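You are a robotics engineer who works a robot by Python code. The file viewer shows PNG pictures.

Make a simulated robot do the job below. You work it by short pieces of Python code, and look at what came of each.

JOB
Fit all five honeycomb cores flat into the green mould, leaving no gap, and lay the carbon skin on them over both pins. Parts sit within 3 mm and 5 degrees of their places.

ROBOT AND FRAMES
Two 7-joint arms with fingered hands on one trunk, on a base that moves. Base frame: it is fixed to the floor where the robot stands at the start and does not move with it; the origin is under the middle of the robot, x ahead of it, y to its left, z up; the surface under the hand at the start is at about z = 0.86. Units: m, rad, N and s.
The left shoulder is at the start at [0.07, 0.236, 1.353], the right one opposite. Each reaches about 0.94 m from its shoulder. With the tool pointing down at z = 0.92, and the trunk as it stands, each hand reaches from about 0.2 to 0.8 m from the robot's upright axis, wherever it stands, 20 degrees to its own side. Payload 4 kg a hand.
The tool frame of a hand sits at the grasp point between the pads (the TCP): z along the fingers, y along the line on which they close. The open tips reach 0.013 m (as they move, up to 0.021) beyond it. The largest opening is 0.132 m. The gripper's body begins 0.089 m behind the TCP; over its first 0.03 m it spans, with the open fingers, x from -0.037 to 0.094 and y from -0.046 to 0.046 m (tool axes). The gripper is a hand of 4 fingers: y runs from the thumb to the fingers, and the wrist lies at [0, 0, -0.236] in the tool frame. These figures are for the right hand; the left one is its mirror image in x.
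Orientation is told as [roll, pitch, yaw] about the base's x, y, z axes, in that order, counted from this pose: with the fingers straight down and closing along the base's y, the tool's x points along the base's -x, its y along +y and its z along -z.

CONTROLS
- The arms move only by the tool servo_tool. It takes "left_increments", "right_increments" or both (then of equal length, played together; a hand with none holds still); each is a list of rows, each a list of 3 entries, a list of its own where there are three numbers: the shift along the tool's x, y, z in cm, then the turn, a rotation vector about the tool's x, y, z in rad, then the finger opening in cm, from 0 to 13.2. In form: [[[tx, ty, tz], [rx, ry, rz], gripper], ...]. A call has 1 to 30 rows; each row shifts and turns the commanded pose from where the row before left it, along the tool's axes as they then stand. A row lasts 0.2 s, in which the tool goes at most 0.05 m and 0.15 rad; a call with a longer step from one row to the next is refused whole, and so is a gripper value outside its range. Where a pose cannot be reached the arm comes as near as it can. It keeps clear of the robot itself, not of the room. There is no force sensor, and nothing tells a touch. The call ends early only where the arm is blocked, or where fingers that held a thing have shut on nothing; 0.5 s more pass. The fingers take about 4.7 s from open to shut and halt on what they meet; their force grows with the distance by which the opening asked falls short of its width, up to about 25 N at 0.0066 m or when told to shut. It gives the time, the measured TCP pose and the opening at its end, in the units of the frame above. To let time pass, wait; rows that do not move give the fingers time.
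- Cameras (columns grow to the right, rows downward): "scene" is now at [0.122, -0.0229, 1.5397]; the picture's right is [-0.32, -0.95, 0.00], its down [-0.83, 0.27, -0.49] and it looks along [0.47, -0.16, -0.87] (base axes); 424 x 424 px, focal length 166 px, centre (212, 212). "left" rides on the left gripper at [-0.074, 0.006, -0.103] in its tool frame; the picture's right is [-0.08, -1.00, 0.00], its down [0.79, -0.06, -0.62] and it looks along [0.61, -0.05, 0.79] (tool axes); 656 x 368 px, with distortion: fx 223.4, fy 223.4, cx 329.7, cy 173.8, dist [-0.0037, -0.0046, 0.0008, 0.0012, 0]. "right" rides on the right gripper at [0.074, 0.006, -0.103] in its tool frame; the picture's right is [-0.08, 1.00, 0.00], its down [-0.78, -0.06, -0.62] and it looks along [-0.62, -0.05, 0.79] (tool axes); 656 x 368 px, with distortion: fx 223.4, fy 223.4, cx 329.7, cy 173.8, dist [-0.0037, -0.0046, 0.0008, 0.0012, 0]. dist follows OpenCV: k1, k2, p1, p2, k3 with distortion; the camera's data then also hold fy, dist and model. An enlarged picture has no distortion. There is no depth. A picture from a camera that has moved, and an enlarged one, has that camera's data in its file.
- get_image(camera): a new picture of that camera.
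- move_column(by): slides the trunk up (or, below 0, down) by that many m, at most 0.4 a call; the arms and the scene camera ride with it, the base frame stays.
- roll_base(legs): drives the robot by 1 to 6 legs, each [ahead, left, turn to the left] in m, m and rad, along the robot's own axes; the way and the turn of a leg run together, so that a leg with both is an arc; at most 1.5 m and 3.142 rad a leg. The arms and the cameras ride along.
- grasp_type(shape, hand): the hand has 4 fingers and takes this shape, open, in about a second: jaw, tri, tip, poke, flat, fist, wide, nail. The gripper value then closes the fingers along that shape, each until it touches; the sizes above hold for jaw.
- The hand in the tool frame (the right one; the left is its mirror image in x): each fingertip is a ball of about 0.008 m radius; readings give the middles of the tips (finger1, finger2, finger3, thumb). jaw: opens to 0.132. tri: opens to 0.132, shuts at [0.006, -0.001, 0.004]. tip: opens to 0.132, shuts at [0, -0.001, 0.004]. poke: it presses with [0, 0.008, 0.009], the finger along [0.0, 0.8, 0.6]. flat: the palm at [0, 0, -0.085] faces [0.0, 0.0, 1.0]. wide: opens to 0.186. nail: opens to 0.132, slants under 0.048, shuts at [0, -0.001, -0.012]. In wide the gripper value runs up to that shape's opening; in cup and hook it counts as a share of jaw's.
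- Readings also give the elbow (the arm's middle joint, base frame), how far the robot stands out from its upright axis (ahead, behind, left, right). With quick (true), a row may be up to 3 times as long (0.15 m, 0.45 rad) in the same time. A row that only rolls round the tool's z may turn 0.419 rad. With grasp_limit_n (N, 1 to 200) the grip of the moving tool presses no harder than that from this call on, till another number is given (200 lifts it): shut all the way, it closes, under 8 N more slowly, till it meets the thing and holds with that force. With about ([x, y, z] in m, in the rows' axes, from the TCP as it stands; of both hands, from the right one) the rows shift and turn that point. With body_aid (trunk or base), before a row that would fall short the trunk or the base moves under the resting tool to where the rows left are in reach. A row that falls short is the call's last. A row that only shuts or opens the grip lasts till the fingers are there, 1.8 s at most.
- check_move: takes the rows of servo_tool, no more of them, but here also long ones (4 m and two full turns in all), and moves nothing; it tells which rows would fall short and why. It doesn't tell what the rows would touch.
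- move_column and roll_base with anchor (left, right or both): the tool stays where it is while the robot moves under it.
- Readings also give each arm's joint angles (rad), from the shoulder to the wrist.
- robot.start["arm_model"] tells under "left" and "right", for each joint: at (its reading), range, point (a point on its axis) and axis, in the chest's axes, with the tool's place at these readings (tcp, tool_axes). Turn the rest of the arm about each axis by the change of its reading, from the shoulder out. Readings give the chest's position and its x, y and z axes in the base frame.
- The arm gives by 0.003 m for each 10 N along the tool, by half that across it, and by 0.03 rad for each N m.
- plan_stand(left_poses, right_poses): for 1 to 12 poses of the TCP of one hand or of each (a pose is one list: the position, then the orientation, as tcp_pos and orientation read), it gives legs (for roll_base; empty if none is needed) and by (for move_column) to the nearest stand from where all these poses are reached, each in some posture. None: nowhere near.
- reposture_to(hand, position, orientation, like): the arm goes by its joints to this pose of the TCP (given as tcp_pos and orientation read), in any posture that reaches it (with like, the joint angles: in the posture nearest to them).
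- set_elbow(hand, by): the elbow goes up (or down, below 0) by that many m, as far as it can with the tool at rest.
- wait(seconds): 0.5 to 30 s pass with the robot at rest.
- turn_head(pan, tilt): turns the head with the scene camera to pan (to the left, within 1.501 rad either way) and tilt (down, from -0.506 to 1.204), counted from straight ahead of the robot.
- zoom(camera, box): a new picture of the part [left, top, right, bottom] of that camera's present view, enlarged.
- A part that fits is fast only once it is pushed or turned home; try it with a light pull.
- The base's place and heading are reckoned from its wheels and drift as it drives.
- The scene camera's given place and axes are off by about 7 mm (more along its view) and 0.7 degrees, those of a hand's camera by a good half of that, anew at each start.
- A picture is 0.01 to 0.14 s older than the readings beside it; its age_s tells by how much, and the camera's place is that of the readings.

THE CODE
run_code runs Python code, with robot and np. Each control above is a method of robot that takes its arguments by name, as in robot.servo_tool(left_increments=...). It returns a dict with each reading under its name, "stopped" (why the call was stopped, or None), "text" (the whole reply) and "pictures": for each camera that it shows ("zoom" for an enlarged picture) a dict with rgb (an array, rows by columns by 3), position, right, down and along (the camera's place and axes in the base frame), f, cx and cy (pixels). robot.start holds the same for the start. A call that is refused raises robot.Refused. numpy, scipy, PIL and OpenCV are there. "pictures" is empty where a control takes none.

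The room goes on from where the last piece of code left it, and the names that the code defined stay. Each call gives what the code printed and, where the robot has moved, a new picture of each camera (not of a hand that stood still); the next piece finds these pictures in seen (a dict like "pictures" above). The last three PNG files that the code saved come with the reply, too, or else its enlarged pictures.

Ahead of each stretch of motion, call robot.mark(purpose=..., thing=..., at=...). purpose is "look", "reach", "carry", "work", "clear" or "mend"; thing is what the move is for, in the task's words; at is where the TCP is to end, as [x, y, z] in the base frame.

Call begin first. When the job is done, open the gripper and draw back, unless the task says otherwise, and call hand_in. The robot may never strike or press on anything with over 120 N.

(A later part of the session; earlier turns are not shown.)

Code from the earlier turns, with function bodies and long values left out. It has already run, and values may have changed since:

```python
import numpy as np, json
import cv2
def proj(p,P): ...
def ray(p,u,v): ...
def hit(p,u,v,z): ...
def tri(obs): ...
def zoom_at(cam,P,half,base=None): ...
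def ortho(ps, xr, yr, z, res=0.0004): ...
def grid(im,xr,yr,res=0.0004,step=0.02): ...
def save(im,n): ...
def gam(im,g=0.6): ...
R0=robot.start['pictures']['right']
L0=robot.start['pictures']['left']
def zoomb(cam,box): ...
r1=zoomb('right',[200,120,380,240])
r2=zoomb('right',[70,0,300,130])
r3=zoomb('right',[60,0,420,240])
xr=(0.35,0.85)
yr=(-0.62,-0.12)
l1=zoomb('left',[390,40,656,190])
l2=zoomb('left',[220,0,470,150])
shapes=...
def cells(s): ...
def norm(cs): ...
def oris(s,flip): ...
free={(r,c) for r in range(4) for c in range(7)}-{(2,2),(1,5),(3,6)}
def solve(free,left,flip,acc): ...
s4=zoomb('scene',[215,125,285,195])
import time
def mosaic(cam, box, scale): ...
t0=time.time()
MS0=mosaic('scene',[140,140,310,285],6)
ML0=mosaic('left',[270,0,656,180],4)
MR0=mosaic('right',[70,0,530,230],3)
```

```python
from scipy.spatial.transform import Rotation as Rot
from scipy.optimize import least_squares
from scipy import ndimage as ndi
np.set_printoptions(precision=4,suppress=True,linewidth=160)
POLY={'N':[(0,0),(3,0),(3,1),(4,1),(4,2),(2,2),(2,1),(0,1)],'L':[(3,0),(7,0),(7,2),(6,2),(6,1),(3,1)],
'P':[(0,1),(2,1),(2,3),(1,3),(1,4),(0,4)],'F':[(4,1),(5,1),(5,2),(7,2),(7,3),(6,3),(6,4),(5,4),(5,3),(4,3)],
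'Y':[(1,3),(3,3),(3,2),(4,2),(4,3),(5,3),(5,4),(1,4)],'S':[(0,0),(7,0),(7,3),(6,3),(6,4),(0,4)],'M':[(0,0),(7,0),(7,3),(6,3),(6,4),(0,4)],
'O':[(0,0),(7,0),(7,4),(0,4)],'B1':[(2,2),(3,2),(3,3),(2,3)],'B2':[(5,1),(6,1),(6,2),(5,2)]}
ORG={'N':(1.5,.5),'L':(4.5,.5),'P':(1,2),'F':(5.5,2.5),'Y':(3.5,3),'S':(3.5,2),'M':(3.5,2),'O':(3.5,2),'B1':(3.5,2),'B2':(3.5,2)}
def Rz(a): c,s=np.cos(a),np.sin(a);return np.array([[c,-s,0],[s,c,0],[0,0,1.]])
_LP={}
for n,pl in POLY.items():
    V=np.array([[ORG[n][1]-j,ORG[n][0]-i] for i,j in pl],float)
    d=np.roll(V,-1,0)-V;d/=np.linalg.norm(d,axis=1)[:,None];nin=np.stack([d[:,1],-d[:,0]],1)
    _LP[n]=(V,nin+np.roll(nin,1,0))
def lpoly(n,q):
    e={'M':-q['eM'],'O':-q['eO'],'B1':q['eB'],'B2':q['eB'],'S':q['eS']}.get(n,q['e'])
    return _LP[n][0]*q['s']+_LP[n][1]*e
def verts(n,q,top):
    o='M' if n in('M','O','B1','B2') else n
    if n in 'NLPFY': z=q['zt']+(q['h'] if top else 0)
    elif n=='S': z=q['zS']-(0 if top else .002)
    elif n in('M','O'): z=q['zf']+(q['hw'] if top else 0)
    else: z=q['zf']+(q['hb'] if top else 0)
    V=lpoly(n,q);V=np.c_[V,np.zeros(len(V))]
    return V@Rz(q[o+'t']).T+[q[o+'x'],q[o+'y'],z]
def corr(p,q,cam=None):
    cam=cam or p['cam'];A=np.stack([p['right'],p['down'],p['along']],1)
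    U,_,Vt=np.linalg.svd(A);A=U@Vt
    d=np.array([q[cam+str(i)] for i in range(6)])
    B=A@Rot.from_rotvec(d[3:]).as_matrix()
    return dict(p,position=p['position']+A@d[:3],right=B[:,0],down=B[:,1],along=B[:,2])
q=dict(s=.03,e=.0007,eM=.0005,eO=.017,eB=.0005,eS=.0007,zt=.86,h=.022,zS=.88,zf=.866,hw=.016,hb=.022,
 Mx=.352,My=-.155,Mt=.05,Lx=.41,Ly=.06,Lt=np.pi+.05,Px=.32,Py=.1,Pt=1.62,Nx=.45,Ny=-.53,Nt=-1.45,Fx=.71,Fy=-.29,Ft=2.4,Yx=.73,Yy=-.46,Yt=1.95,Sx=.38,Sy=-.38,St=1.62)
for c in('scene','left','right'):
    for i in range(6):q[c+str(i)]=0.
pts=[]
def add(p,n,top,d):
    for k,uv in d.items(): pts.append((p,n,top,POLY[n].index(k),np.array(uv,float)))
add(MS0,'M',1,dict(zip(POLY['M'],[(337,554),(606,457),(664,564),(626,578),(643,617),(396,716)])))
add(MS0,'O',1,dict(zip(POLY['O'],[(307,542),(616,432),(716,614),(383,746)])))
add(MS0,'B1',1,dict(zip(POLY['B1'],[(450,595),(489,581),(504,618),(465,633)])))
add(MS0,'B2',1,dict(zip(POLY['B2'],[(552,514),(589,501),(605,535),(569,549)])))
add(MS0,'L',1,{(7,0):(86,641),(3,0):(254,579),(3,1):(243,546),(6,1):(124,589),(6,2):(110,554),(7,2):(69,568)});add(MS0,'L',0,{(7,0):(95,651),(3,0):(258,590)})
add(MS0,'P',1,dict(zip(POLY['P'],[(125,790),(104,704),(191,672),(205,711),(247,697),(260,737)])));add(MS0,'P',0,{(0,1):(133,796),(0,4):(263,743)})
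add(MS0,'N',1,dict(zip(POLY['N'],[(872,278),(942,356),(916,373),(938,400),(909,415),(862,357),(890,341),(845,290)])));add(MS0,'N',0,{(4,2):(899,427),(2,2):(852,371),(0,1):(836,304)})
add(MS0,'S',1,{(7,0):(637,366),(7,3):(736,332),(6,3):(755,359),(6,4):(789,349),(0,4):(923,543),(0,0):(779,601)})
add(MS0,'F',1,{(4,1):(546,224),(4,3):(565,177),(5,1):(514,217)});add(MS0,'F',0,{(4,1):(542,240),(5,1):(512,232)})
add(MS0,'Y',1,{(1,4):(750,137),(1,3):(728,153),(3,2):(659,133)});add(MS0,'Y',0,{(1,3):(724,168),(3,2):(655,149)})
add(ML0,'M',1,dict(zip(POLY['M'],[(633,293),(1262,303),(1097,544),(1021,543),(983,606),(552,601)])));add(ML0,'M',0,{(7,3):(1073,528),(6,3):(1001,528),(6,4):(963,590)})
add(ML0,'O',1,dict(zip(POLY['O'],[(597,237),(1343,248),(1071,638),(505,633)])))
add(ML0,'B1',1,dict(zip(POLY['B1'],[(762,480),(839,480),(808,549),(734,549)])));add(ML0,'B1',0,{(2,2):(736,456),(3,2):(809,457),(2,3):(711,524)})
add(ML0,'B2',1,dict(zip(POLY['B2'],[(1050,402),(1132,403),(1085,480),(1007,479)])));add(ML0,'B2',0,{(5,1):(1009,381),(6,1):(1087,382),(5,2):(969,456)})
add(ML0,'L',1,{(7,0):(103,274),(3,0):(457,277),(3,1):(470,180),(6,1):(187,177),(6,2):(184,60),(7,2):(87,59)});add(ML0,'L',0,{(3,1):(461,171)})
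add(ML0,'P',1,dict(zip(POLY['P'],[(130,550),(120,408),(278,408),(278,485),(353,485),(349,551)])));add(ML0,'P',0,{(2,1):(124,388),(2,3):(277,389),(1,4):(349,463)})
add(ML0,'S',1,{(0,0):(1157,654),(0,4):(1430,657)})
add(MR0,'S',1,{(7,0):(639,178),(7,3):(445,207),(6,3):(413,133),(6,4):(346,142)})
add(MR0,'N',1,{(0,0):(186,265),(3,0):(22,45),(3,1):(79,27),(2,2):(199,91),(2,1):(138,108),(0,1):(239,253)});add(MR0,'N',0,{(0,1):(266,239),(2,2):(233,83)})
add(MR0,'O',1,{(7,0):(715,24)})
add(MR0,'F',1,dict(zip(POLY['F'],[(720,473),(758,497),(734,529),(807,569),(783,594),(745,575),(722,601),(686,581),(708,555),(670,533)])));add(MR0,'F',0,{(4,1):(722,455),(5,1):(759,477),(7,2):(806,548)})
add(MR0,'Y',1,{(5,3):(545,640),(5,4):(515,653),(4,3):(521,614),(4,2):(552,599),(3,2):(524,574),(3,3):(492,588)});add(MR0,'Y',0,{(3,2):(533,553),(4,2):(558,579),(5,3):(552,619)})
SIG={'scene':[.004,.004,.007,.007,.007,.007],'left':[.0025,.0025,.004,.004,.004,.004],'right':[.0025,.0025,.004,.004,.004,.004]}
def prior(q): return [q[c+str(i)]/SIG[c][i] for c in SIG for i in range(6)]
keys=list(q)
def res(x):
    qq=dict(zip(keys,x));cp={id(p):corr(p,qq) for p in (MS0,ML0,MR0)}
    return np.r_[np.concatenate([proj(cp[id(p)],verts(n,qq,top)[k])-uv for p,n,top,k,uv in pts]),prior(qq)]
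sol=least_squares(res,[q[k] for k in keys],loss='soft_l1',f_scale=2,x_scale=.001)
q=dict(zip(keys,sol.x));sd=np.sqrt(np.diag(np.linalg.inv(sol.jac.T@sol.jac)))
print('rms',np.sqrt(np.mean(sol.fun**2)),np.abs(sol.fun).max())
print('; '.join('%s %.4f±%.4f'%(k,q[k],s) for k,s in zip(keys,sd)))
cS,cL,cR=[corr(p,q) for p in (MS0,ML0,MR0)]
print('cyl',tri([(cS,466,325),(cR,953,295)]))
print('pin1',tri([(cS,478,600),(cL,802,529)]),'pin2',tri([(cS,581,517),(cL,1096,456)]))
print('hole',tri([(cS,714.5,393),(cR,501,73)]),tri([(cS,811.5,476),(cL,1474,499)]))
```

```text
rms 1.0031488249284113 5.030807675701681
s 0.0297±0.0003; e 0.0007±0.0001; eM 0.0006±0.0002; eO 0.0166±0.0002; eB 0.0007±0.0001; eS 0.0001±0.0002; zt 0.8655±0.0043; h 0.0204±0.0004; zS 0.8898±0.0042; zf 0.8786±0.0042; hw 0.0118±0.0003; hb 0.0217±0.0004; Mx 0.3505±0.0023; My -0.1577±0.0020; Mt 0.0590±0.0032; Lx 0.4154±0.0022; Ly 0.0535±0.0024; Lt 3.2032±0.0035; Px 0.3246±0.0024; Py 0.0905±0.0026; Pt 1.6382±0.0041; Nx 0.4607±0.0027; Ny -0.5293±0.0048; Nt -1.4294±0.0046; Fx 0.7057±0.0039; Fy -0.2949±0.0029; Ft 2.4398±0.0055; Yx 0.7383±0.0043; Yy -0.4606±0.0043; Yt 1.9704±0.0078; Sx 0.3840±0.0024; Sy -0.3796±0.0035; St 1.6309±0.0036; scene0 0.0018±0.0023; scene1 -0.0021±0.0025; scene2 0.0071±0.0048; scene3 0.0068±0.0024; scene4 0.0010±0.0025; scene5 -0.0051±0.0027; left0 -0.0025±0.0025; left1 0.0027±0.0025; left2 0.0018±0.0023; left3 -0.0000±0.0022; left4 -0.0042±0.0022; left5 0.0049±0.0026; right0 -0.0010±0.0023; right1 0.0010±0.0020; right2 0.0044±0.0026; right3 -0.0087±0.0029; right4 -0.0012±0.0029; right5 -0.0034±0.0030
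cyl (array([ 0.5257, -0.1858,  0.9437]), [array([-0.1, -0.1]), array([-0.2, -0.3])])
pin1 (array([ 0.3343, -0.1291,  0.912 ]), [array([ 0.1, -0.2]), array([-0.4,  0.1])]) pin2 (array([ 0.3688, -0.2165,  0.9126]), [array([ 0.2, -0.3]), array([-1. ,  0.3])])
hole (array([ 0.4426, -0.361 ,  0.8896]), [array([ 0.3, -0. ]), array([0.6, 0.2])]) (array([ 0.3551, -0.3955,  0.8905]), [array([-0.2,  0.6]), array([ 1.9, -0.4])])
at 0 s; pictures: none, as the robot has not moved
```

```python
def fitpts(q,free,fix={}):
    q=dict(q,**fix);ks=[k for k in free if k not in fix]
    def res(x):
        qq=dict(q,**dict(zip(ks,x)));cp={id(p):corr(p,qq) for p in (MS0,ML0,MR0)}
        return np.r_[np.concatenate([proj(cp[id(p)],verts(n,qq,top)[k])-uv for p,n,top,k,uv in pts]),prior(qq)]
    s=least_squares(res,[q[k] for k in ks],loss='soft_l1',f_scale=2,x_scale=.001)
    return dict(q,**dict(zip(ks,s.x)))
q=fitpts(q,keys,{'s':.03})
def show(q,ks=None): print('; '.join('%s %.4f'%(k,q[k]) for k in (ks or q)))
show(q)
R0m=np.diag([-1.,1,-1])
def Rof(o): return Rot.from_euler('xyz',o).as_matrix()@R0m
st=robot.start
def pose(h,s=None):
    s=s or st; return np.array(s[h+'_tcp_pos'],float),Rof(s[h+'_orientation'])
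def rows_from(p,R,wps):
    rows=[]
    for p2,R2,g in wps:
        rows.append([list(map(float,R.T@(p2-p)*100)),list(map(float,Rot.from_matrix(R.T@R2).as_rotvec())),float(g)]);p,R=p2,R2
    return rows
def gpt(n,ij,q,placed=False):
    o='M' if placed else n
    l=np.array([ORG[o][1]-ij[1],ORG[o][0]-ij[0],0])*q['s']
    return (Rz(q[o+'t'])@l)[:2]+[q[o+'x'],q[o+'y']]
def chk(h,seq,y0=None):
    p,R=pose(h);y=st[h+'_orientation'][2] if y0 is None else y0;w=[];pp=p
    for P,yaw in seq:
        P=np.array(P,float);yaw=np.radians(yaw);n=int(abs(yaw-y)//1.6)+1
        for k in range(1,n+1): w.append((pp+(P-pp)*k/n,Rof([0,0,y+(yaw-y)*k/n]),6))
        pp=P;y=yaw
    try: return len(w),robot.check_move(**{h+'_increments':rows_from(p,R,w)})['text']
    except robot.Refused as e: return 'refused',e
G={'L':(4.5,.5),'F':(5.5,2.117),'Y':(3.5,3),'N':(1.5,.5),'P':(1,2.2),'S':(3.4,2)}
def seq(n,a,b):
    A=gpt(n,G[n],q);B=gpt(n,G[n],q,1)
    return [([*A,.97],a),([*A,.885],a),([*A,.97],a),([*B,.97],b),([*B,.90],b)]
for h,n,a,b in [('left','L',93.5,-86.6),('left','L',93.5,273.4),('right','L',93.5,-86.6),('right','F',139.8,3.4),('right','Y',202.9,93.4),('right','N',188.1,273.4),('right','N',-171.9,-86.6),('right','N',8,93.4),('left','P',93.9,3.4),('right','S',3.4,-86.6),('right','S',183.4,93.4)]:
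    print(h,n,a,b,gpt(n,G[n],q),gpt(n,G[n],q,1),chk(h,seq(n,a,b)),'\n')
```

```text
s 0.0300; e 0.0007; eM 0.0005; eO 0.0167; eB 0.0007; eS 0.0001; zt 0.8622; h 0.0206; zS 0.8867; zf 0.8754; hw 0.0119; hb 0.0219; Mx 0.3500; My -0.1583; Mt 0.0590; Lx 0.4155; Ly 0.0548; Lt 3.2033; Px 0.3239; Py 0.0922; Pt 1.6382; Nx 0.4612; Ny -0.5333; Nt -1.4294; Fx 0.7084; Fy -0.2967; Ft 2.4399; Yx 0.7414; Yy -0.4639; Yt 1.9704; Sx 0.3838; Sy -0.3822; St 1.6310; scene0 0.0019; scene1 -0.0014; scene2 0.0034; scene3 0.0066; scene4 0.0011; scene5 -0.0052; left0 -0.0041; left1 0.0020; left2 0.0015; left3 0.0001; left4 -0.0043; left5 0.0048; right0 -0.0022; right1 0.0011; right2 0.0048; right3 -0.0088; right4 -0.0015; right5 -0.0037
left L 93.5 -86.6 [0.4155 0.0548] [ 0.3967 -0.1856] (7, 'every row is in reach\nleft fingertips at the last pose, as now bent (base frame): [[0.471, -0.204, 0.896], [0.47, -0.181, 0.896], [0.468, -0.158, 0.897], [0.32, -0.19, 0.897]]') 

left L 93.5 273.4 [0.4155 0.0548] [ 0.3967 -0.1856] (7, 'left hand would fall short: row 6, 7 (row 6: joint 5, 7 at its end (1 is at the shoulder); short by 0.02 m and 0.262 rad; another posture of the arm reaches the last pose; with body_aid the robot looks for a place from which the rows are in reach)\nleft fingertips at the last pose, as now bent (base frame): [[0.471, -0.204, 0.896], [0.47, -0.181, 0.896], [0.468, -0.158, 0.897], [0.32, -0.19, 0.897]]') 

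right L 93.5 -86.6 [0.4155 0.0548] [ 0.3967 -0.1856] (7, 'right hand would fall short: row 1, 2, 3, 4, 5, 6, 7 (row 1: joint 1, 2 at its end (1 is at the shoulder); short by 0.059 m and 0.279 rad; another posture of the arm reaches the last pose; with body_aid the robot looks for a place from which the rows are in reach)\nright fingertips at the last pose, as now bent (base frame): [[0.469, -0.157, 0.895], [0.47, -0.18, 0.895], [0.472, -0.203, 0.895], [0.322, -0.188, 0.896]]') 

right F 139.8 3.4 [ 0.6997 -0.2893] [ 0.35   -0.2184] (7, 'right hand would fall short: row 2, 3, 4, 5, 7 (row 2: joint 1, 2 at its end (1 is at the shoulder); short by 0.127 m and 1.222 rad; another posture of the arm reaches the last pose; with body_aid the robot looks for a place from which the rows are in reach)\nright fingertips at the last pose, as now bent (base frame): [[0.322, -0.144, 0.895], [0.345, -0.143, 0.895], [0.368, -0.142, 0.895], [0.354, -0.292, 0.896]]') 

right Y 202.9 93.4 [ 0.7414 -0.4639] [ 0.32   -0.1601] (8, 'right hand would fall short: row 2, 3, 4, 5, 6, 7, 8 (row 2: joint 1, 2 at its end (1 is at the shoulder); short by 0.039 m and 0.384 rad; another posture of the arm reaches the last pose; with body_aid the robot looks for a place from which the rows are in reach)\nright fingertips at the last pose, as now bent (base frame): [[0.247, -0.186, 0.895], [0.246, -0.163, 0.895], [0.245, -0.14, 0.895], [0.395, -0.154, 0.896]]') 

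right N 188.1 273.4 [ 0.4612 -0.5333] [ 0.3914 -0.0958] (7, 'right hand would fall short: row 6, 7 (row 6: joint 1, 2, 7 at its end (1 is at the shoulder); short by 0.089 m and 0.314 rad; another posture of the arm reaches the last pose; with body_aid the robot looks for a place from which the rows are in reach)\nright fingertips at the last pose, as now bent (base frame): [[0.464, -0.067, 0.895], [0.465, -0.09, 0.895], [0.466, -0.113, 0.895], [0.316, -0.099, 0.896]]') 

right N -171.9 -86.6 [ 0.4612 -0.5333] [ 0.3914 -0.0958] (6, 'right hand would fall short: row 2, 3, 4, 5, 6 (row 2: joint 1, 7 at its end (1 is at the shoulder); short by 0.039 m and 0.401 rad; another posture of the arm reaches the last pose; with body_aid the robot looks for a place from which the rows are in reach)\nright fingertips at the last pose, as now bent (base frame): [[0.464, -0.067, 0.895], [0.465, -0.09, 0.895], [0.467, -0.113, 0.895], [0.316, -0.099, 0.896]]') 

right N 8 93.4 [ 0.4612 -0.5333] [ 0.3914 -0.0958] (5, 'right hand would fall short: row 4, 5 (row 4: joint 1, 2 at its end (1 is at the shoulder); short by 0.09 m and 0.314 rad; another posture of the arm reaches the last pose; with body_aid the robot looks for a place from which the rows are in reach)\nright fingertips at the last pose, as now bent (base frame): [[0.319, -0.122, 0.895], [0.317, -0.099, 0.895], [0.316, -0.076, 0.895], [0.466, -0.09, 0.896]]') 

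left P 93.9 3.4 [0.3243 0.0862] [ 0.3396 -0.0838] (6, 'every row is in reach\nleft fingertips at the last pose, as now bent (base frame): [[0.357, -0.009, 0.896], [0.334, -0.01, 0.896], [0.311, -0.011, 0.896], [0.343, -0.16, 0.897]]') 

right S 3.4 -86.6 [ 0.3808 -0.3824] [ 0.3498 -0.1553] (5, 'right hand would fall short: row 4, 5 (row 4: joint 1, 2 at its end (1 is at the shoulder); short by 0.027 m and 0.175 rad; another posture of the arm reaches the last pose; with body_aid the robot looks for a place from which the rows are in reach)\nright fingertips at the last pose, as now bent (base frame): [[0.422, -0.127, 0.895], [0.423, -0.15, 0.895], [0.425, -0.173, 0.895], [0.275, -0.158, 0.896]]') 

right S 183.4 93.4 [ 0.3808 -0.3824] [ 0.3498 -0.1553] (6, 'right hand would fall short: row 5, 6 (row 5: joint 1, 2 at its end (1 is at the shoulder); short by 0.027 m and 0.175 rad; another posture of the arm reaches the last pose; with body_aid the robot looks for a place from which the rows are in reach)\nright fingertips at the last pose, as now bent (base frame): [[0.277, -0.181, 0.895], [0.276, -0.158, 0.895], [0.274, -0.135, 0.895], [0.424, -0.15, 0.896]]')
at 0 s; pictures: scene
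```

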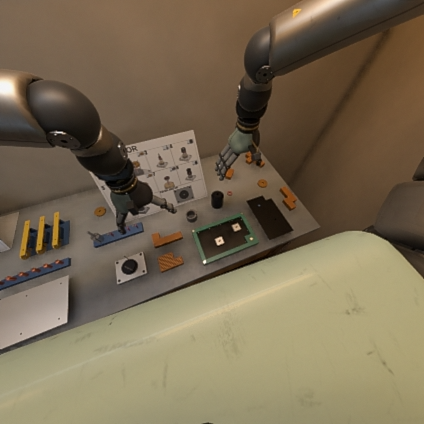

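```python
AM=robot.start['arm_model']
def rodr(a,t):
    K=np.array([[0,-a[2],a[1]],[a[2],0,-a[0]],[-a[1],a[0],0]]);return np.eye(3)+np.sin(t)*K+(1-np.cos(t))*K@K
def fk(h,j,chest=None):
    m=AM[h];R=np.eye(3);t=np.zeros(3);P=[]
    for i in range(7):
        a=np.array(m['axis'][i]);a/=np.linalg.norm(a);p=np.array(m['point'][i]);P.append(R@p+t)
        Ri=rodr(a,j[i]-m['at'][i]);t=t+R@(p-Ri@p);R=R@Ri
    C=np.array(st['chest axes']).T;c=np.array(st['chest position']) if chest is None else chest
    return C@(R@np.array(m['tcp'])+t)+c,C@R@np.array(m['tool_axes']).T,np.array(P)@C.T+c
print(fk('left',st['left_joint angles'])[:2],fk('right',st['right_joint angles'])[0])
RNG=np.array(AM['left']['range'])
def iks(h,P,R,chest=None,n=14,seed=0):
    rs=np.random.RandomState(seed);out=[]
    for k in range(n):
        j0=np.array([1.3,.6,-1.2,1.6,-.8,.3,0])+rs.uniform(-1,1,7)*[.9,.5,.9,.5,.6,.6,2.9]
        def r(j):
            p,RR,_=fk(h,j,chest);return np.r_[p-P,.3*Rot.from_matrix(RR@R.T).as_rotvec()]
        s=least_squares(r,j0,bounds=(RNG[:,0]+.04,RNG[:,1]-.04),max_nfev=40)
        if np.abs(s.fun).max()<5e-4: out.append((fk(h,s.x,chest)[2][3],s.x))
    return sorted(out,key=lambda a:a[0][2])
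np.set_printoptions(precision=2)
for n,pl,yaw in [('F',0,139.8),('F',1,3.4),('Y',0,202.9),('Y',1,93.4),('N',0,188),('N',1,-86.6),('N',0,8),('N',1,93.4),('S',0,3.4),('S',1,-86.6),('S',0,183.4),('S',1,93.4)]:
    o=iks('right',np.r_[gpt(n,G[n],q,pl),.89],Rof([0,0,np.radians(yaw)]),n=10)
    print(n,pl,yaw,len(o))
    for e,j in o[::max(1,len(o)//3)]: print('   ',e,j)
np.set_printoptions(precision=4)
```

```text
(array([0.3989, 0.0797, 1.104 ]), array([[-1.    ,  0.0016,  0.0015],
       [ 0.0016,  1.    ,  0.0007],
       [-0.0015,  0.0007, -1.    ]])) [ 0.492  -0.2522  1.1123]
F 0 139.8 2
    [ 0.41 -0.25  1.27] [ 1.4   0.1  -2.38  0.3  -1.05  0.7  -1.98]
    [ 0.41 -0.25  1.27] [ 1.4   0.11 -2.38  0.3  -1.05  0.7  -1.98]
F 1 3.4 5
    [ 0.29 -0.49  1.25] [ 1.12  0.9  -1.59  2.19 -1.42 -0.44  1.19]
    [ 0.29 -0.49  1.25] [ 1.13  0.9  -1.6   2.19 -1.41 -0.44  1.2 ]
    [ 0.3  -0.49  1.27] [ 1.25  0.89 -1.75  2.2  -1.33 -0.41  1.21]
    [ 0.3  -0.49  1.27] [ 1.26  0.89 -1.77  2.2  -1.32 -0.41  1.21]
    [ 0.31 -0.48  1.29] [ 1.34  0.88 -1.87  2.2  -1.26 -0.39  1.22]
Y 0 202.9 0
Y 1 93.4 7
    [ 0.33 -0.44  1.25] [ 1.22  0.71 -1.75  2.24 -1.41 -0.47 -0.1 ]
    [ 0.35 -0.43  1.27] [ 1.31  0.69 -1.87  2.25 -1.33 -0.44 -0.09]
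    [ 0.35 -0.43  1.29] [ 1.37  0.67 -1.94  2.25 -1.28 -0.43 -0.08]
    [ 0.4  -0.34  1.41] [ 1.81  0.37 -2.51  2.28 -0.74 -0.32  0.03]
N 0 188 5
    [ 0.23 -0.55  1.36] [ 1.77  1.17 -2.38  1.49 -0.95  0.12 -2.96]
    [ 0.23 -0.55  1.36] [ 1.79  1.17 -2.41  1.49 -0.94  0.13 -2.95]
    [ 0.23 -0.55  1.36] [ 1.79  1.17 -2.41  1.49 -0.94  0.13 -2.95]
    [ 0.23 -0.55  1.37] [ 1.8   1.16 -2.44  1.49 -0.93  0.14 -2.94]
    [ 0.23 -0.54  1.37] [ 1.84  1.14 -2.49  1.5  -0.9   0.15 -2.92]
N 1 -86.6 0
N 0 8 5
    [ 0.19 -0.55  1.25] [ 0.71  1.19 -0.85  1.37 -1.42 -0.26 -0.09]
    [ 0.19 -0.55  1.27] [ 0.87  1.23 -1.09  1.39 -1.34 -0.18 -0.05]
    [ 0.2  -0.56  1.3 ] [ 1.14  1.25 -1.47  1.42 -1.24 -0.08  0.01]
    [ 0.21 -0.56  1.33] [ 1.45  1.24 -1.91  1.45 -1.12  0.01  0.08]
    [ 0.22 -0.55  1.36] [ 1.73  1.19 -2.32  1.48 -0.98  0.11  0.17]
N 1 93.4 7
    [ 0.37 -0.37  1.25] [ 1.25  0.49 -1.69  1.96 -1.42 -0.36 -0.17]
    [ 0.37 -0.37  1.25] [ 1.26  0.49 -1.7   1.96 -1.42 -0.36 -0.17]
    [ 0.38 -0.37  1.26] [ 1.29  0.49 -1.74  1.97 -1.39 -0.35 -0.16]
    [ 0.4  -0.35  1.32] [ 1.52  0.42 -2.04  2.   -1.14 -0.23 -0.09]
S 0 3.4 2
    [ 0.17 -0.56  1.27] [ 0.82  1.27 -1.19  2.   -1.33 -0.33  0.58]
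    [ 0.18 -0.56  1.29] [ 1.03  1.29 -1.45  2.   -1.26 -0.3   0.6 ]
S 1 -86.6 5
    [ 0.34 -0.43  1.25] [ 1.2   0.69 -1.69  2.15 -1.43 -0.43  2.96]
    [ 0.34 -0.43  1.25] [ 1.21  0.69 -1.69  2.15 -1.43 -0.43  2.96]
    [ 0.34 -0.43  1.25] [ 1.21  0.69 -1.69  2.15 -1.43 -0.43  2.96]
    [ 0.34 -0.43  1.25] [ 1.21  0.69 -1.69  2.15 -1.43 -0.43  2.96]
    [ 0.34 -0.43  1.25] [ 1.21  0.69 -1.7   2.15 -1.42 -0.43  2.96]
S 0 183.4 0
S 1 93.4 4
    [ 0.34 -0.43  1.25] [ 1.21  0.69 -1.7   2.16 -1.42 -0.43 -0.18]
    [ 0.34 -0.43  1.25] [ 1.23  0.69 -1.72  2.16 -1.41 -0.42 -0.18]
    [ 0.35 -0.43  1.27] [ 1.28  0.68 -1.79  2.16 -1.36 -0.41 -0.17]
    [ 0.36 -0.42  1.31] [ 1.46  0.63 -2.01  2.18 -1.19 -0.35 -0.13]
at 0 s; pictures: none, as the robot has not moved
```

```python
def P6(n,pl,yaw,z=.89): 
    y=(np.radians(yaw)+np.pi)%(2*np.pi)-np.pi
    return [*map(float,gpt(n,G[n],q,pl)),z,0,0,float(y)]
A=[('F',0,139.8),('F',1,3.4),('Y',0,202.9),('Y',1,93.4),('N',0,188),('N',1,-86.6),('S',0,183.4),('S',1,93.4)]
print(robot.plan_stand(right_poses=[P6(*a) for a in A])['text'])
B=[('F',0,139.8),('F',1,3.4),('Y',0,202.9),('Y',1,93.4),('N',0,8),('N',1,93.4),('S',0,183.4),('S',1,93.4)]
print(robot.plan_stand(right_poses=[P6(*a) for a in B])['text'])
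m=mosaic('left',[0,120,656,368],2);save(gam(m['rgb'],.6),'a.png')
m2=mosaic('scene',[0,0,424,424],2.5);save(gam(m2['rgb'],.7),'b.png')
```

```text
legs: [[0.15, -0.15, 0.0]]
by: 0.0
legs: [[0.15, -0.15, 0.0]]
by: 0.0
at 0 s; pictures: scene, a.png, b.png
```

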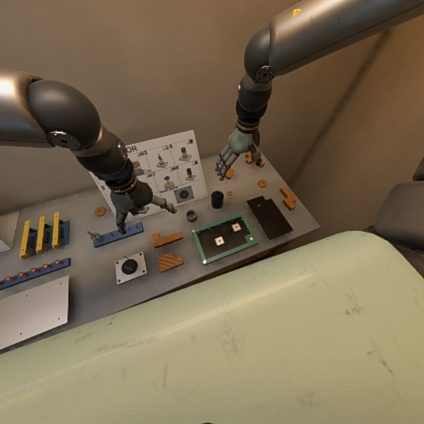

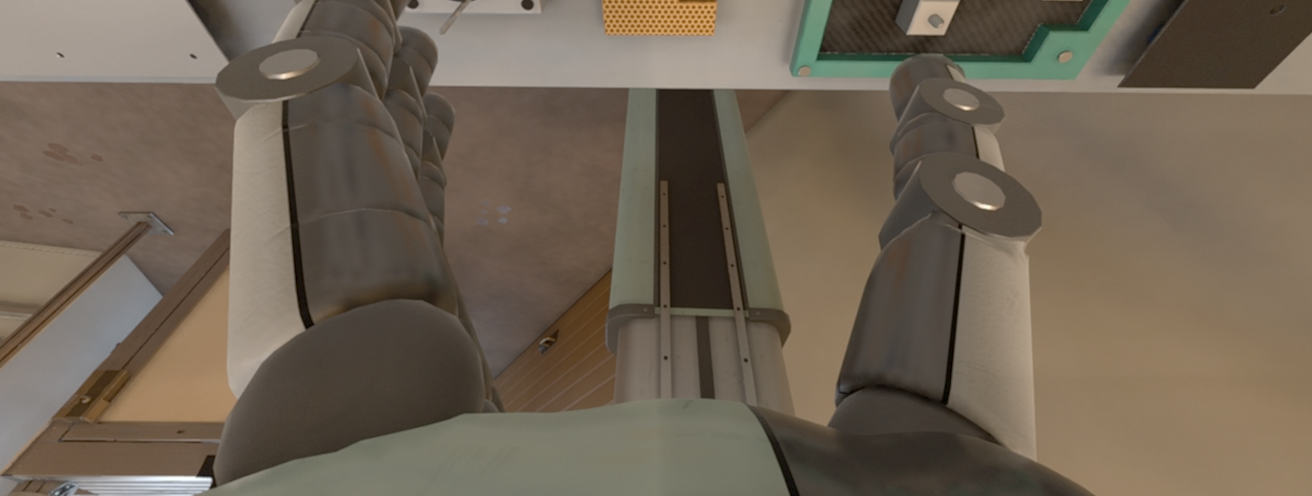

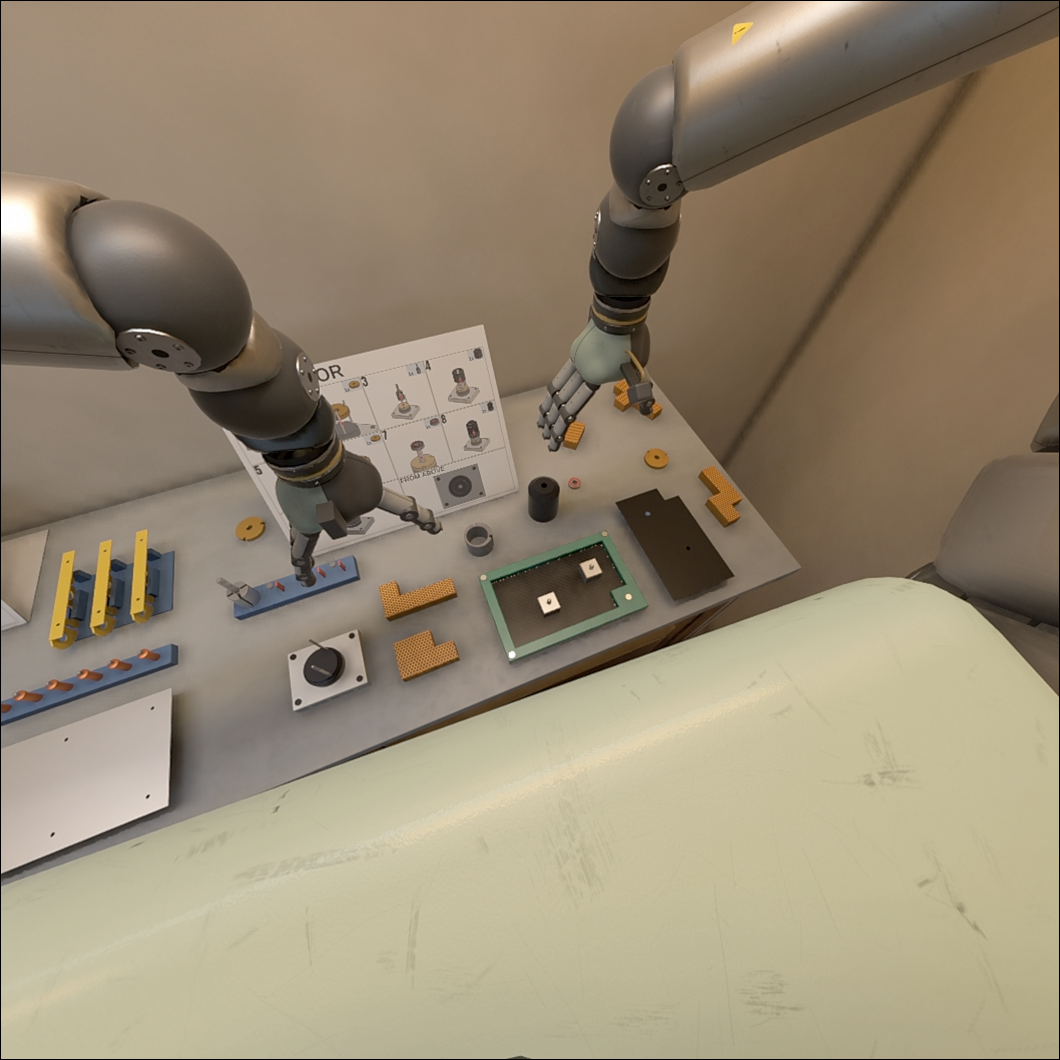

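```python
c2=corr(m2,q);cl=corr(m,q);cR0=corr(R0,q,'right');cS,cL,cR=[corr(p,q) for p in (MS0,ML0,MR0)]
def az(p,u,v): d=ray(p,u,v);return p['position'][:2],d[:2]/np.linalg.norm(d[:2])
ls=[az(c2,728,455),az(c2,970,82),az(cR0,155,146),az(cR0,0,283)]
A=sum(np.eye(2)-np.outer(d,d) for p,d in ls);b=sum((np.eye(2)-np.outer(d,d))@p for p,d in ls);print('room corner',np.linalg.solve(A,b),ls)
for uv in[(790,92),(745,135),(610,268),(497,378)]:print('floor line',hit(cl,*uv,0))
for uv in[(801,567),(385,745),(520,395),(0,875)]:print('table',hit(c2,*uv,.862))
print('board bottom right',tri([(c2,518,490),(cR,973,343)]))
# board edge
B0=tri([(c2,518,490),(cR,973,343)])[0]
for z in(1.0,1.05,1.1,1.15):
    P=hit(c2,484,325,z);print(z,P,proj(cR0,P))
print('ring',tri([(cS,308,443),(cR,1278,140)]))
print('left fixture rods',tri([(c2,310,641),(corr(L0,q,'left'),206,111)]))
```

```text
room corner [ 0.9432 -1.1791] [(array([ 0.1241, -0.0256]), array([ 0.5803, -0.8144])), (array([ 0.1241, -0.0256]), array([ 0.5776, -0.8163])), (array([ 0.4245, -0.2487]), array([ 0.4885, -0.8725])), (array([ 0.4245, -0.2487]), array([ 0.4855, -0.8742]))]
floor line [-0.3714 -0.4076  0.    ]
floor line [-0.5714 -0.294   0.    ]
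floor line [-1.4544  0.1882  0.    ]
floor line [-2.7781  0.9194  0.    ]
table [ 0.2676 -0.5876  0.862 ]
table [0.2151 0.1626 0.862 ]
table [ 0.8402 -0.2392  0.862 ]
table [0.22   0.6473 0.862 ]
board bottom right (array([ 0.5849, -0.155 ,  0.8621]), [array([0.2, 0.2]), array([0.4, 0.8])])
1.0 [ 0.9147 -0.1863  1.    ] [377.6514 292.4373]
1.05 [ 0.8412 -0.1713  1.05  ] [393.8016 303.1573]
1.1 [ 0.7676 -0.1564  1.1   ] [419.2575 320.0171]
1.15 [ 0.694  -0.1414  1.15  ] [465.1222 350.2278]
ring (array([ 0.4878, -0.0524,  0.9029]), [array([0.2, 0.2]), array([0.2, 0.5])])
left fixture rods (array([0.3635, 0.2181, 0.962 ]), [array([-2.6,  0.1]), array([3.2, 0.1])])
at 0 s; pictures: none, as the robot has not moved
```

```python
m3=mosaic('scene',[140,215,330,315],6);save(gam(m3['rgb'],.45),'a.png')
# does plan_stand respect the room? ask for poses that need more advance
for P in ([.85,-.3,.95],[.95,-.3,.95],[1.1,-.3,1.0],[.5,-.85,.95],[.741,-.464,.885]):
    print(P,robot.plan_stand(right_poses=[P+[0,0,0]])['text'].replace('\n',' '))
```

```text
[0.85, -0.3, 0.95] legs: [[0.225, -0.075, 0.0]] by: -0.1
[0.95, -0.3, 0.95] legs: [[0.225, -0.225, 0.0], [0.0, 0.0, 0.524]] by: -0.1
[1.1, -0.3, 1.0] legs: None by: None
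[0.5, -0.85, 0.95] legs: [[0.15, -0.15, 0.0]] by: 0.0
[0.741, -0.464, 0.885] legs: [[0.15, -0.075, 0.0]] by: -0.1
at 0 s; pictures: scene, a.png
```

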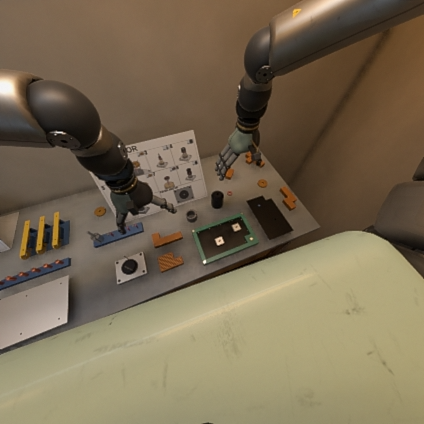

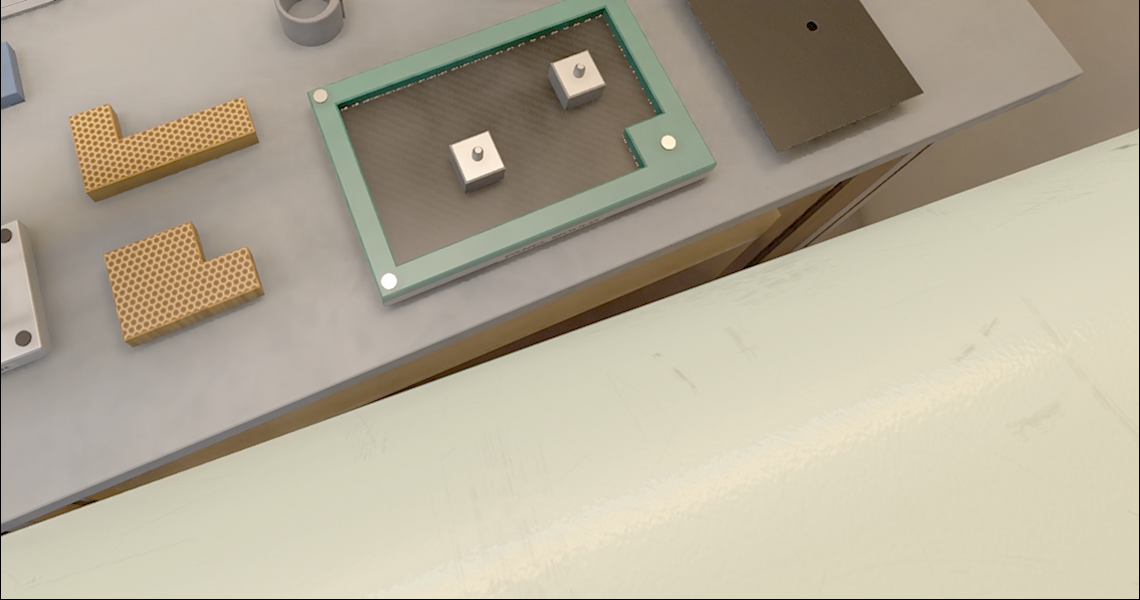

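```python
print(robot.plan_stand(right_poses=[[.5,1.0,.95,0,0,0]])['text'].replace('\n',' '))
_M={h:(np.array(AM[h]['axis'])/np.linalg.norm(AM[h]['axis'],axis=1)[:,None],np.array(AM[h]['point']),np.array(AM[h]['at']),np.array(AM[h]['tcp']),np.array(AM[h]['tool_axes']).T) for h in AM}
def fkj(h,j):
    ax,pt,at,tcp,T=_M[h];R=np.eye(3);t=np.zeros(3);P=[];A=[]
    for i in range(7):
        P.append(R@pt[i]+t);A.append(R@ax[i]);Ri=rodr(ax[i],j[i]-at[i]);t=t+R@(pt[i]-Ri@pt[i]);R=R@Ri
    p=R@tcp+t;P=np.array(P);A=np.array(A)
    return p,R@T,P,np.r_[np.cross(A,p-P).T,.3*A.T]
def newton(h,j,P,R,it=40):
    for _ in range(it):
        p,RR,Pj,J=fkj(h,j);e=np.r_[P-p,.3*cv2.Rodrigues(R@RR.T)[0].ravel()]
        if np.abs(e).max()<2e-4: return j,Pj,J
        d=J.T@np.linalg.solve(J@J.T+1e-5*np.eye(6),e);j=j+d*min(1,.5/np.abs(d).max())
def manifold(h,P,yaw,stand):
    c=np.array([stand[0]+.0046,stand[1],1.3537+stand[2]]);Rb=Rz(stand[3] if len(stand)>3 else 0)
    P=Rb.T@(np.array(P)-c);R=Rb.T@Rof([0,0,np.radians(yaw)]);out=[]
    r=newton(h,np.array([1.4,.6,-1.9,1.7,-1.1,0,(.9-np.radians(yaw)) if h=='right' else np.radians(yaw)-1.6]),P,R)
    if r is None: return []
    for sg in(1,-1):
        j,Pj,J=r;v0=None
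        for k in range(16):
            jj=j.copy();jj[6]=(jj[6]+np.pi)%(2*np.pi)-np.pi
            if (jj>RNG[:,0]+.02).all() and (jj<RNG[:,1]-.02).all(): out.append((Rb@Pj[3]+c,jj))
            v=np.linalg.svd(J)[2][-1];v=v*np.sign(v[4])*sg if v0 is None else v*np.sign(v@v0);v0=v
            n=newton(h,j+.15*v,P,R,6)
            if n is None:break
            j,Pj,J=n
    return out
wall=lambda e:.536+.482*e[0]+.876*e[1]
G['Y']=(3.35,3)
T=[('right','F',0,139.8),('right','F',1,3.4),('right','Y',0,202.9),('right','Y',1,93.4),('right','N',0,188),('right','N',1,273.4),('right','S',0,183.4),('right','S',1,93.4),('left','L',0,93.5),('left','L',1,-86.6),('left','P',0,94),('left','P',1,3.4),('left','S',0,183.4),('left','N',0,8)]
for stand in [(0.1,0,0),(.1,-.05,0),(.12,-.05,0),(.15,0,0),(.1,-.1,0),(.1,-.1,-.08),(.15,-.15,0)]:
    print(stand)
    for h,n,pl,yaw in T:
        o=manifold(h,[*gpt(n,G[n],q,pl),.89],yaw,stand)
        if not o: print('   ',h,n,pl,'none');continue
        J=np.array([j for e,j in o]);W=[wall(e) for e,j in o]
        print('   ',h,n,pl,len(o),'j7 %.2f..%.2f j4 %.2f wall %.3f..%.3f'%(J[:,6].min(),J[:,6].max(),J[:,3].mean(),min(W),max(W)))
```

```text
legs: [[0.0, 0.825, 0.0], [0.0, 0.0, 0.262]] by: 0.0
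(0.1, 0, 0)
    right F 0 13 j7 -1.99..-1.52 j4 1.23 wall 0.392..0.441
    right F 1 10 j7 1.42..1.48 j4 2.46 wall 0.277..0.376
    right Y 0 13 j7 2.43..2.93 j4 0.36 wall 0.411..0.478
    right Y 1 9 j7 0.27..0.33 j4 2.48 wall 0.400..0.526
    right N 0 none
    right N 1 11 j7 -2.98..-2.80 j4 2.27 wall 0.451..0.592
    right S 0 21 j7 -2.55..-2.50 j4 2.27 wall 0.124..0.142
    right S 1 9 j7 0.15..0.22 j4 2.42 wall 0.387..0.504
    left L 0 12 j7 0.26..0.52 j4 2.14 wall 0.925..1.055
    left L 1 1 j7 -2.82..-2.82 j4 1.44 wall 0.832..0.832
    left P 0 10 j7 0.59..0.71 j4 2.38 wall 0.925..1.045
    left P 1 6 j7 -0.96..-0.84 j4 1.95 wall 0.856..0.900
    left S 0 none
    left N 0 none
(0.1, -0.05, 0)
    right F 0 13 j7 -1.87..-1.38 j4 1.26 wall 0.377..0.436
    right F 1 9 j7 1.67..1.74 j4 2.44 wall 0.324..0.440
    right Y 0 13 j7 -2.97..2.94 j4 0.66 wall 0.362..0.379
    right Y 1 9 j7 0.44..0.53 j4 2.42 wall 0.441..0.566
    right N 0 20 j7 -2.97..-2.87 j4 1.88 wall 0.089..0.104
    right N 1 11 j7 -2.88..-2.66 j4 2.19 wall 0.473..0.604
    right S 0 18 j7 -2.35..-2.28 j4 2.34 wall 0.107..0.147
    right S 1 9 j7 0.31..0.42 j4 2.37 wall 0.423..0.544
    left L 0 11 j7 0.18..0.37 j4 2.22 wall 0.951..1.050
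    left L 1 6 j7 -2.77..-2.62 j4 1.67 wall 0.807..0.836
    left P 0 9 j7 0.46..0.53 j4 2.45 wall 0.963..1.047
    left P 1 8 j7 -0.95..-0.78 j4 2.10 wall 0.814..0.899
    left S 0 none
    left N 0 none
(0.12, -0.05, 0)
    right F 0 13 j7 -1.81..-1.35 j4 1.36 wall 0.368..0.434
    right F 1 9 j7 1.74..1.80 j4 2.47 wall 0.341..0.463
    right Y 0 8 j7 -2.95..2.96 j4 0.90 wall 0.337..0.368
    right Y 1 9 j7 0.54..0.61 j4 2.45 wall 0.466..0.594
    right N 0 21 j7 -2.95..-2.89 j4 1.94 wall 0.090..0.099
    right N 1 11 j7 -2.81..-2.60 j4 2.23 wall 0.490..0.623
    right S 0 20 j7 -2.35..-2.29 j4 2.38 wall 0.106..0.144
    right S 1 9 j7 0.39..0.49 j4 2.40 wall 0.444..0.568
    left L 0 11 j7 0.25..0.42 j4 2.27 wall 0.954..1.056
    left L 1 6 j7 -2.71..-2.57 j4 1.71 wall 0.810..0.840
    left P 0 8 j7 0.56..0.61 j4 2.49 wall 0.977..1.046
    left P 1 8 j7 -0.88..-0.72 j4 2.13 wall 0.810..0.897
    left S 0 none
    left N 0 none
(0.15, 0, 0)
    right F 0 12 j7 -1.82..-1.47 j4 1.49 wall 0.370..0.429
    right F 1 none
    right Y 0 7 j7 2.73..2.95 j4 0.94 wall 0.348..0.352
    right Y 1 none
    right N 0 none
    right N 1 10 j7 -2.78..-2.65 j4 2.37 wall 0.507..0.646
    right S 0 21 j7 -2.58..-2.56 j4 2.38 wall 0.132..0.146
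    right S 1 none
    left L 0 11 j7 0.46..0.65 j4 2.25 wall 0.924..1.062
    left L 1 none
    left P 0 9 j7 0.85..0.93 j4 2.46 wall 0.893..1.022
    left P 1 4 j7 -0.80..-0.75 j4 2.00 wall 0.876..0.894
    left S 0 none
    left N 0 none
(0.1, -0.1, 0)
    right F 0 13 j7 -1.80..-1.29 j4 1.24 wall 0.366..0.424
    right F 1 10 j7 1.84..1.95 j4 2.38 wall 0.350..0.485
    right Y 0 8 j7 -2.94..2.97 j4 0.86 wall 0.323..0.350
    right Y 1 11 j7 0.53..0.69 j4 2.34 wall 0.453..0.593
    right N 0 20 j7 -2.84..-2.70 j4 1.98 wall 0.058..0.081
    right N 1 11 j7 -2.84..-2.57 j4 2.08 wall 0.476..0.588
    right S 0 13 j7 -2.10..-2.04 j4 2.38 wall 0.108..0.169
    right S 1 11 j7 0.40..0.59 j4 2.29 wall 0.436..0.576
    left L 0 11 j7 0.04..0.19 j4 2.27 wall 0.975..1.039
    left L 1 9 j7 -2.74..-2.48 j4 1.85 wall 0.760..0.839
    left P 0 1 j7 0.25..0.25 j4 2.49 wall 1.046..1.046
    left P 1 10 j7 -0.96..-0.77 j4 2.22 wall 0.761..0.898
    left S 0 none
    left N 0 none
(0.1, -0.1, -0.08)
    right F 0 11 j7 -1.62..-1.24 j4 1.39 wall 0.359..0.412
    right F 1 none
    right Y 0 3 j7 -2.95..-2.84 j4 1.15 wall 0.319..0.330
    right Y 1 none
    right N 0 16 j7 -2.69..-2.66 j4 2.11 wall 0.050..0.056
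    right N 1 11 j7 -2.68..-2.46 j4 2.24 wall 0.490..0.572
    right S 0 none
    right S 1 11 j7 0.59..0.69 j4 2.45 wall 0.458..0.562
    left L 0 10 j7 0.23..0.30 j4 2.44 wall 0.965..1.045
    left L 1 10 j7 -2.59..-2.35 j4 1.99 wall 0.737..0.841
    left P 0 none
    left P 1 11 j7 -0.79..-0.68 j4 2.38 wall 0.750..0.898
    left S 0 none
    left N 0 none
(0.15, -0.15, 0)
    right F 0 13 j7 -1.54..-1.08 j4 1.47 wall 0.346..0.427
    right F 1 9 j7 2.19..2.31 j4 2.40 wall 0.450..0.580
    right Y 0 9 j7 -2.98..-2.66 j4 1.31 wall 0.264..0.310
    right Y 1 5 j7 0.79..0.86 j4 2.29 wall 0.523..0.578
    right N 0 21 j7 -2.65..-2.56 j4 2.20 wall 0.030..0.055
    right N 1 8 j7 -2.66..-2.49 j4 2.04 wall 0.514..0.579
    right S 0 none
    right S 1 7 j7 0.66..0.79 j4 2.26 wall 0.503..0.583
    left L 0 9 j7 0.01..0.07 j4 2.42 wall 1.022..1.044
    left L 1 8 j7 -2.54..-2.37 j4 2.08 wall 0.754..0.838
    left P 0 none
    left P 1 9 j7 -0.79..-0.68 j4 2.40 wall 0.763..0.887
    left S 0 none
    left N 0 none
at 0 s; pictures: scene
```

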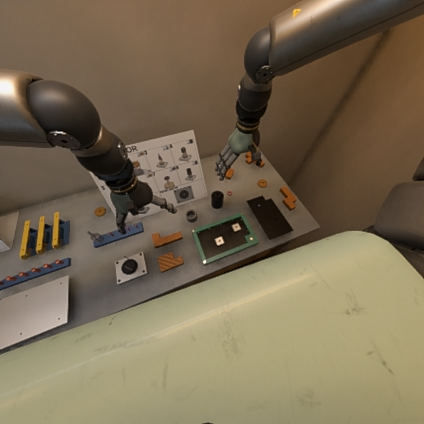

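```python
def tipsW(h,s=None):
    s=s or st;p,R=pose(h,s);return np.array(s[h+'_fingertips'])@R.T+p
def circ(c,X,r,n=60):
    d=X-c['position'];D=np.linalg.norm(d);d/=D;a=np.cross(d,c['right']);a/=np.linalg.norm(a);b=np.cross(d,a)
    t=np.linspace(0,2*np.pi,n,endpoint=False);rr=r/np.sqrt(1-(r/D)**2)
    return proj(c,X+rr*(np.outer(np.cos(t),a)+np.outer(np.sin(t),b)))
def dpoly(im,uv,col,closed=True): cv2.polylines(im,[np.round((np.clip(uv,-2e4,2e4)-.5)*16).astype(np.int32)],closed,col,1,cv2.LINE_AA,4)
FT={}
for h,n in(('left','a.png'),('right','b.png')):
    mm=mosaic(h,[100,70,600,270],3);FT[h]=mm;c=corr(mm,q);im=gam(mm['rgb'],.6).copy()
    for X in tipsW(h): dpoly(im,circ(c,X,.008),(0,255,0));dpoly(im,circ(mm,X,.008),(255,0,0))
    save(im,n)
```

```text
at 0 s; pictures: a.png, b.png
```

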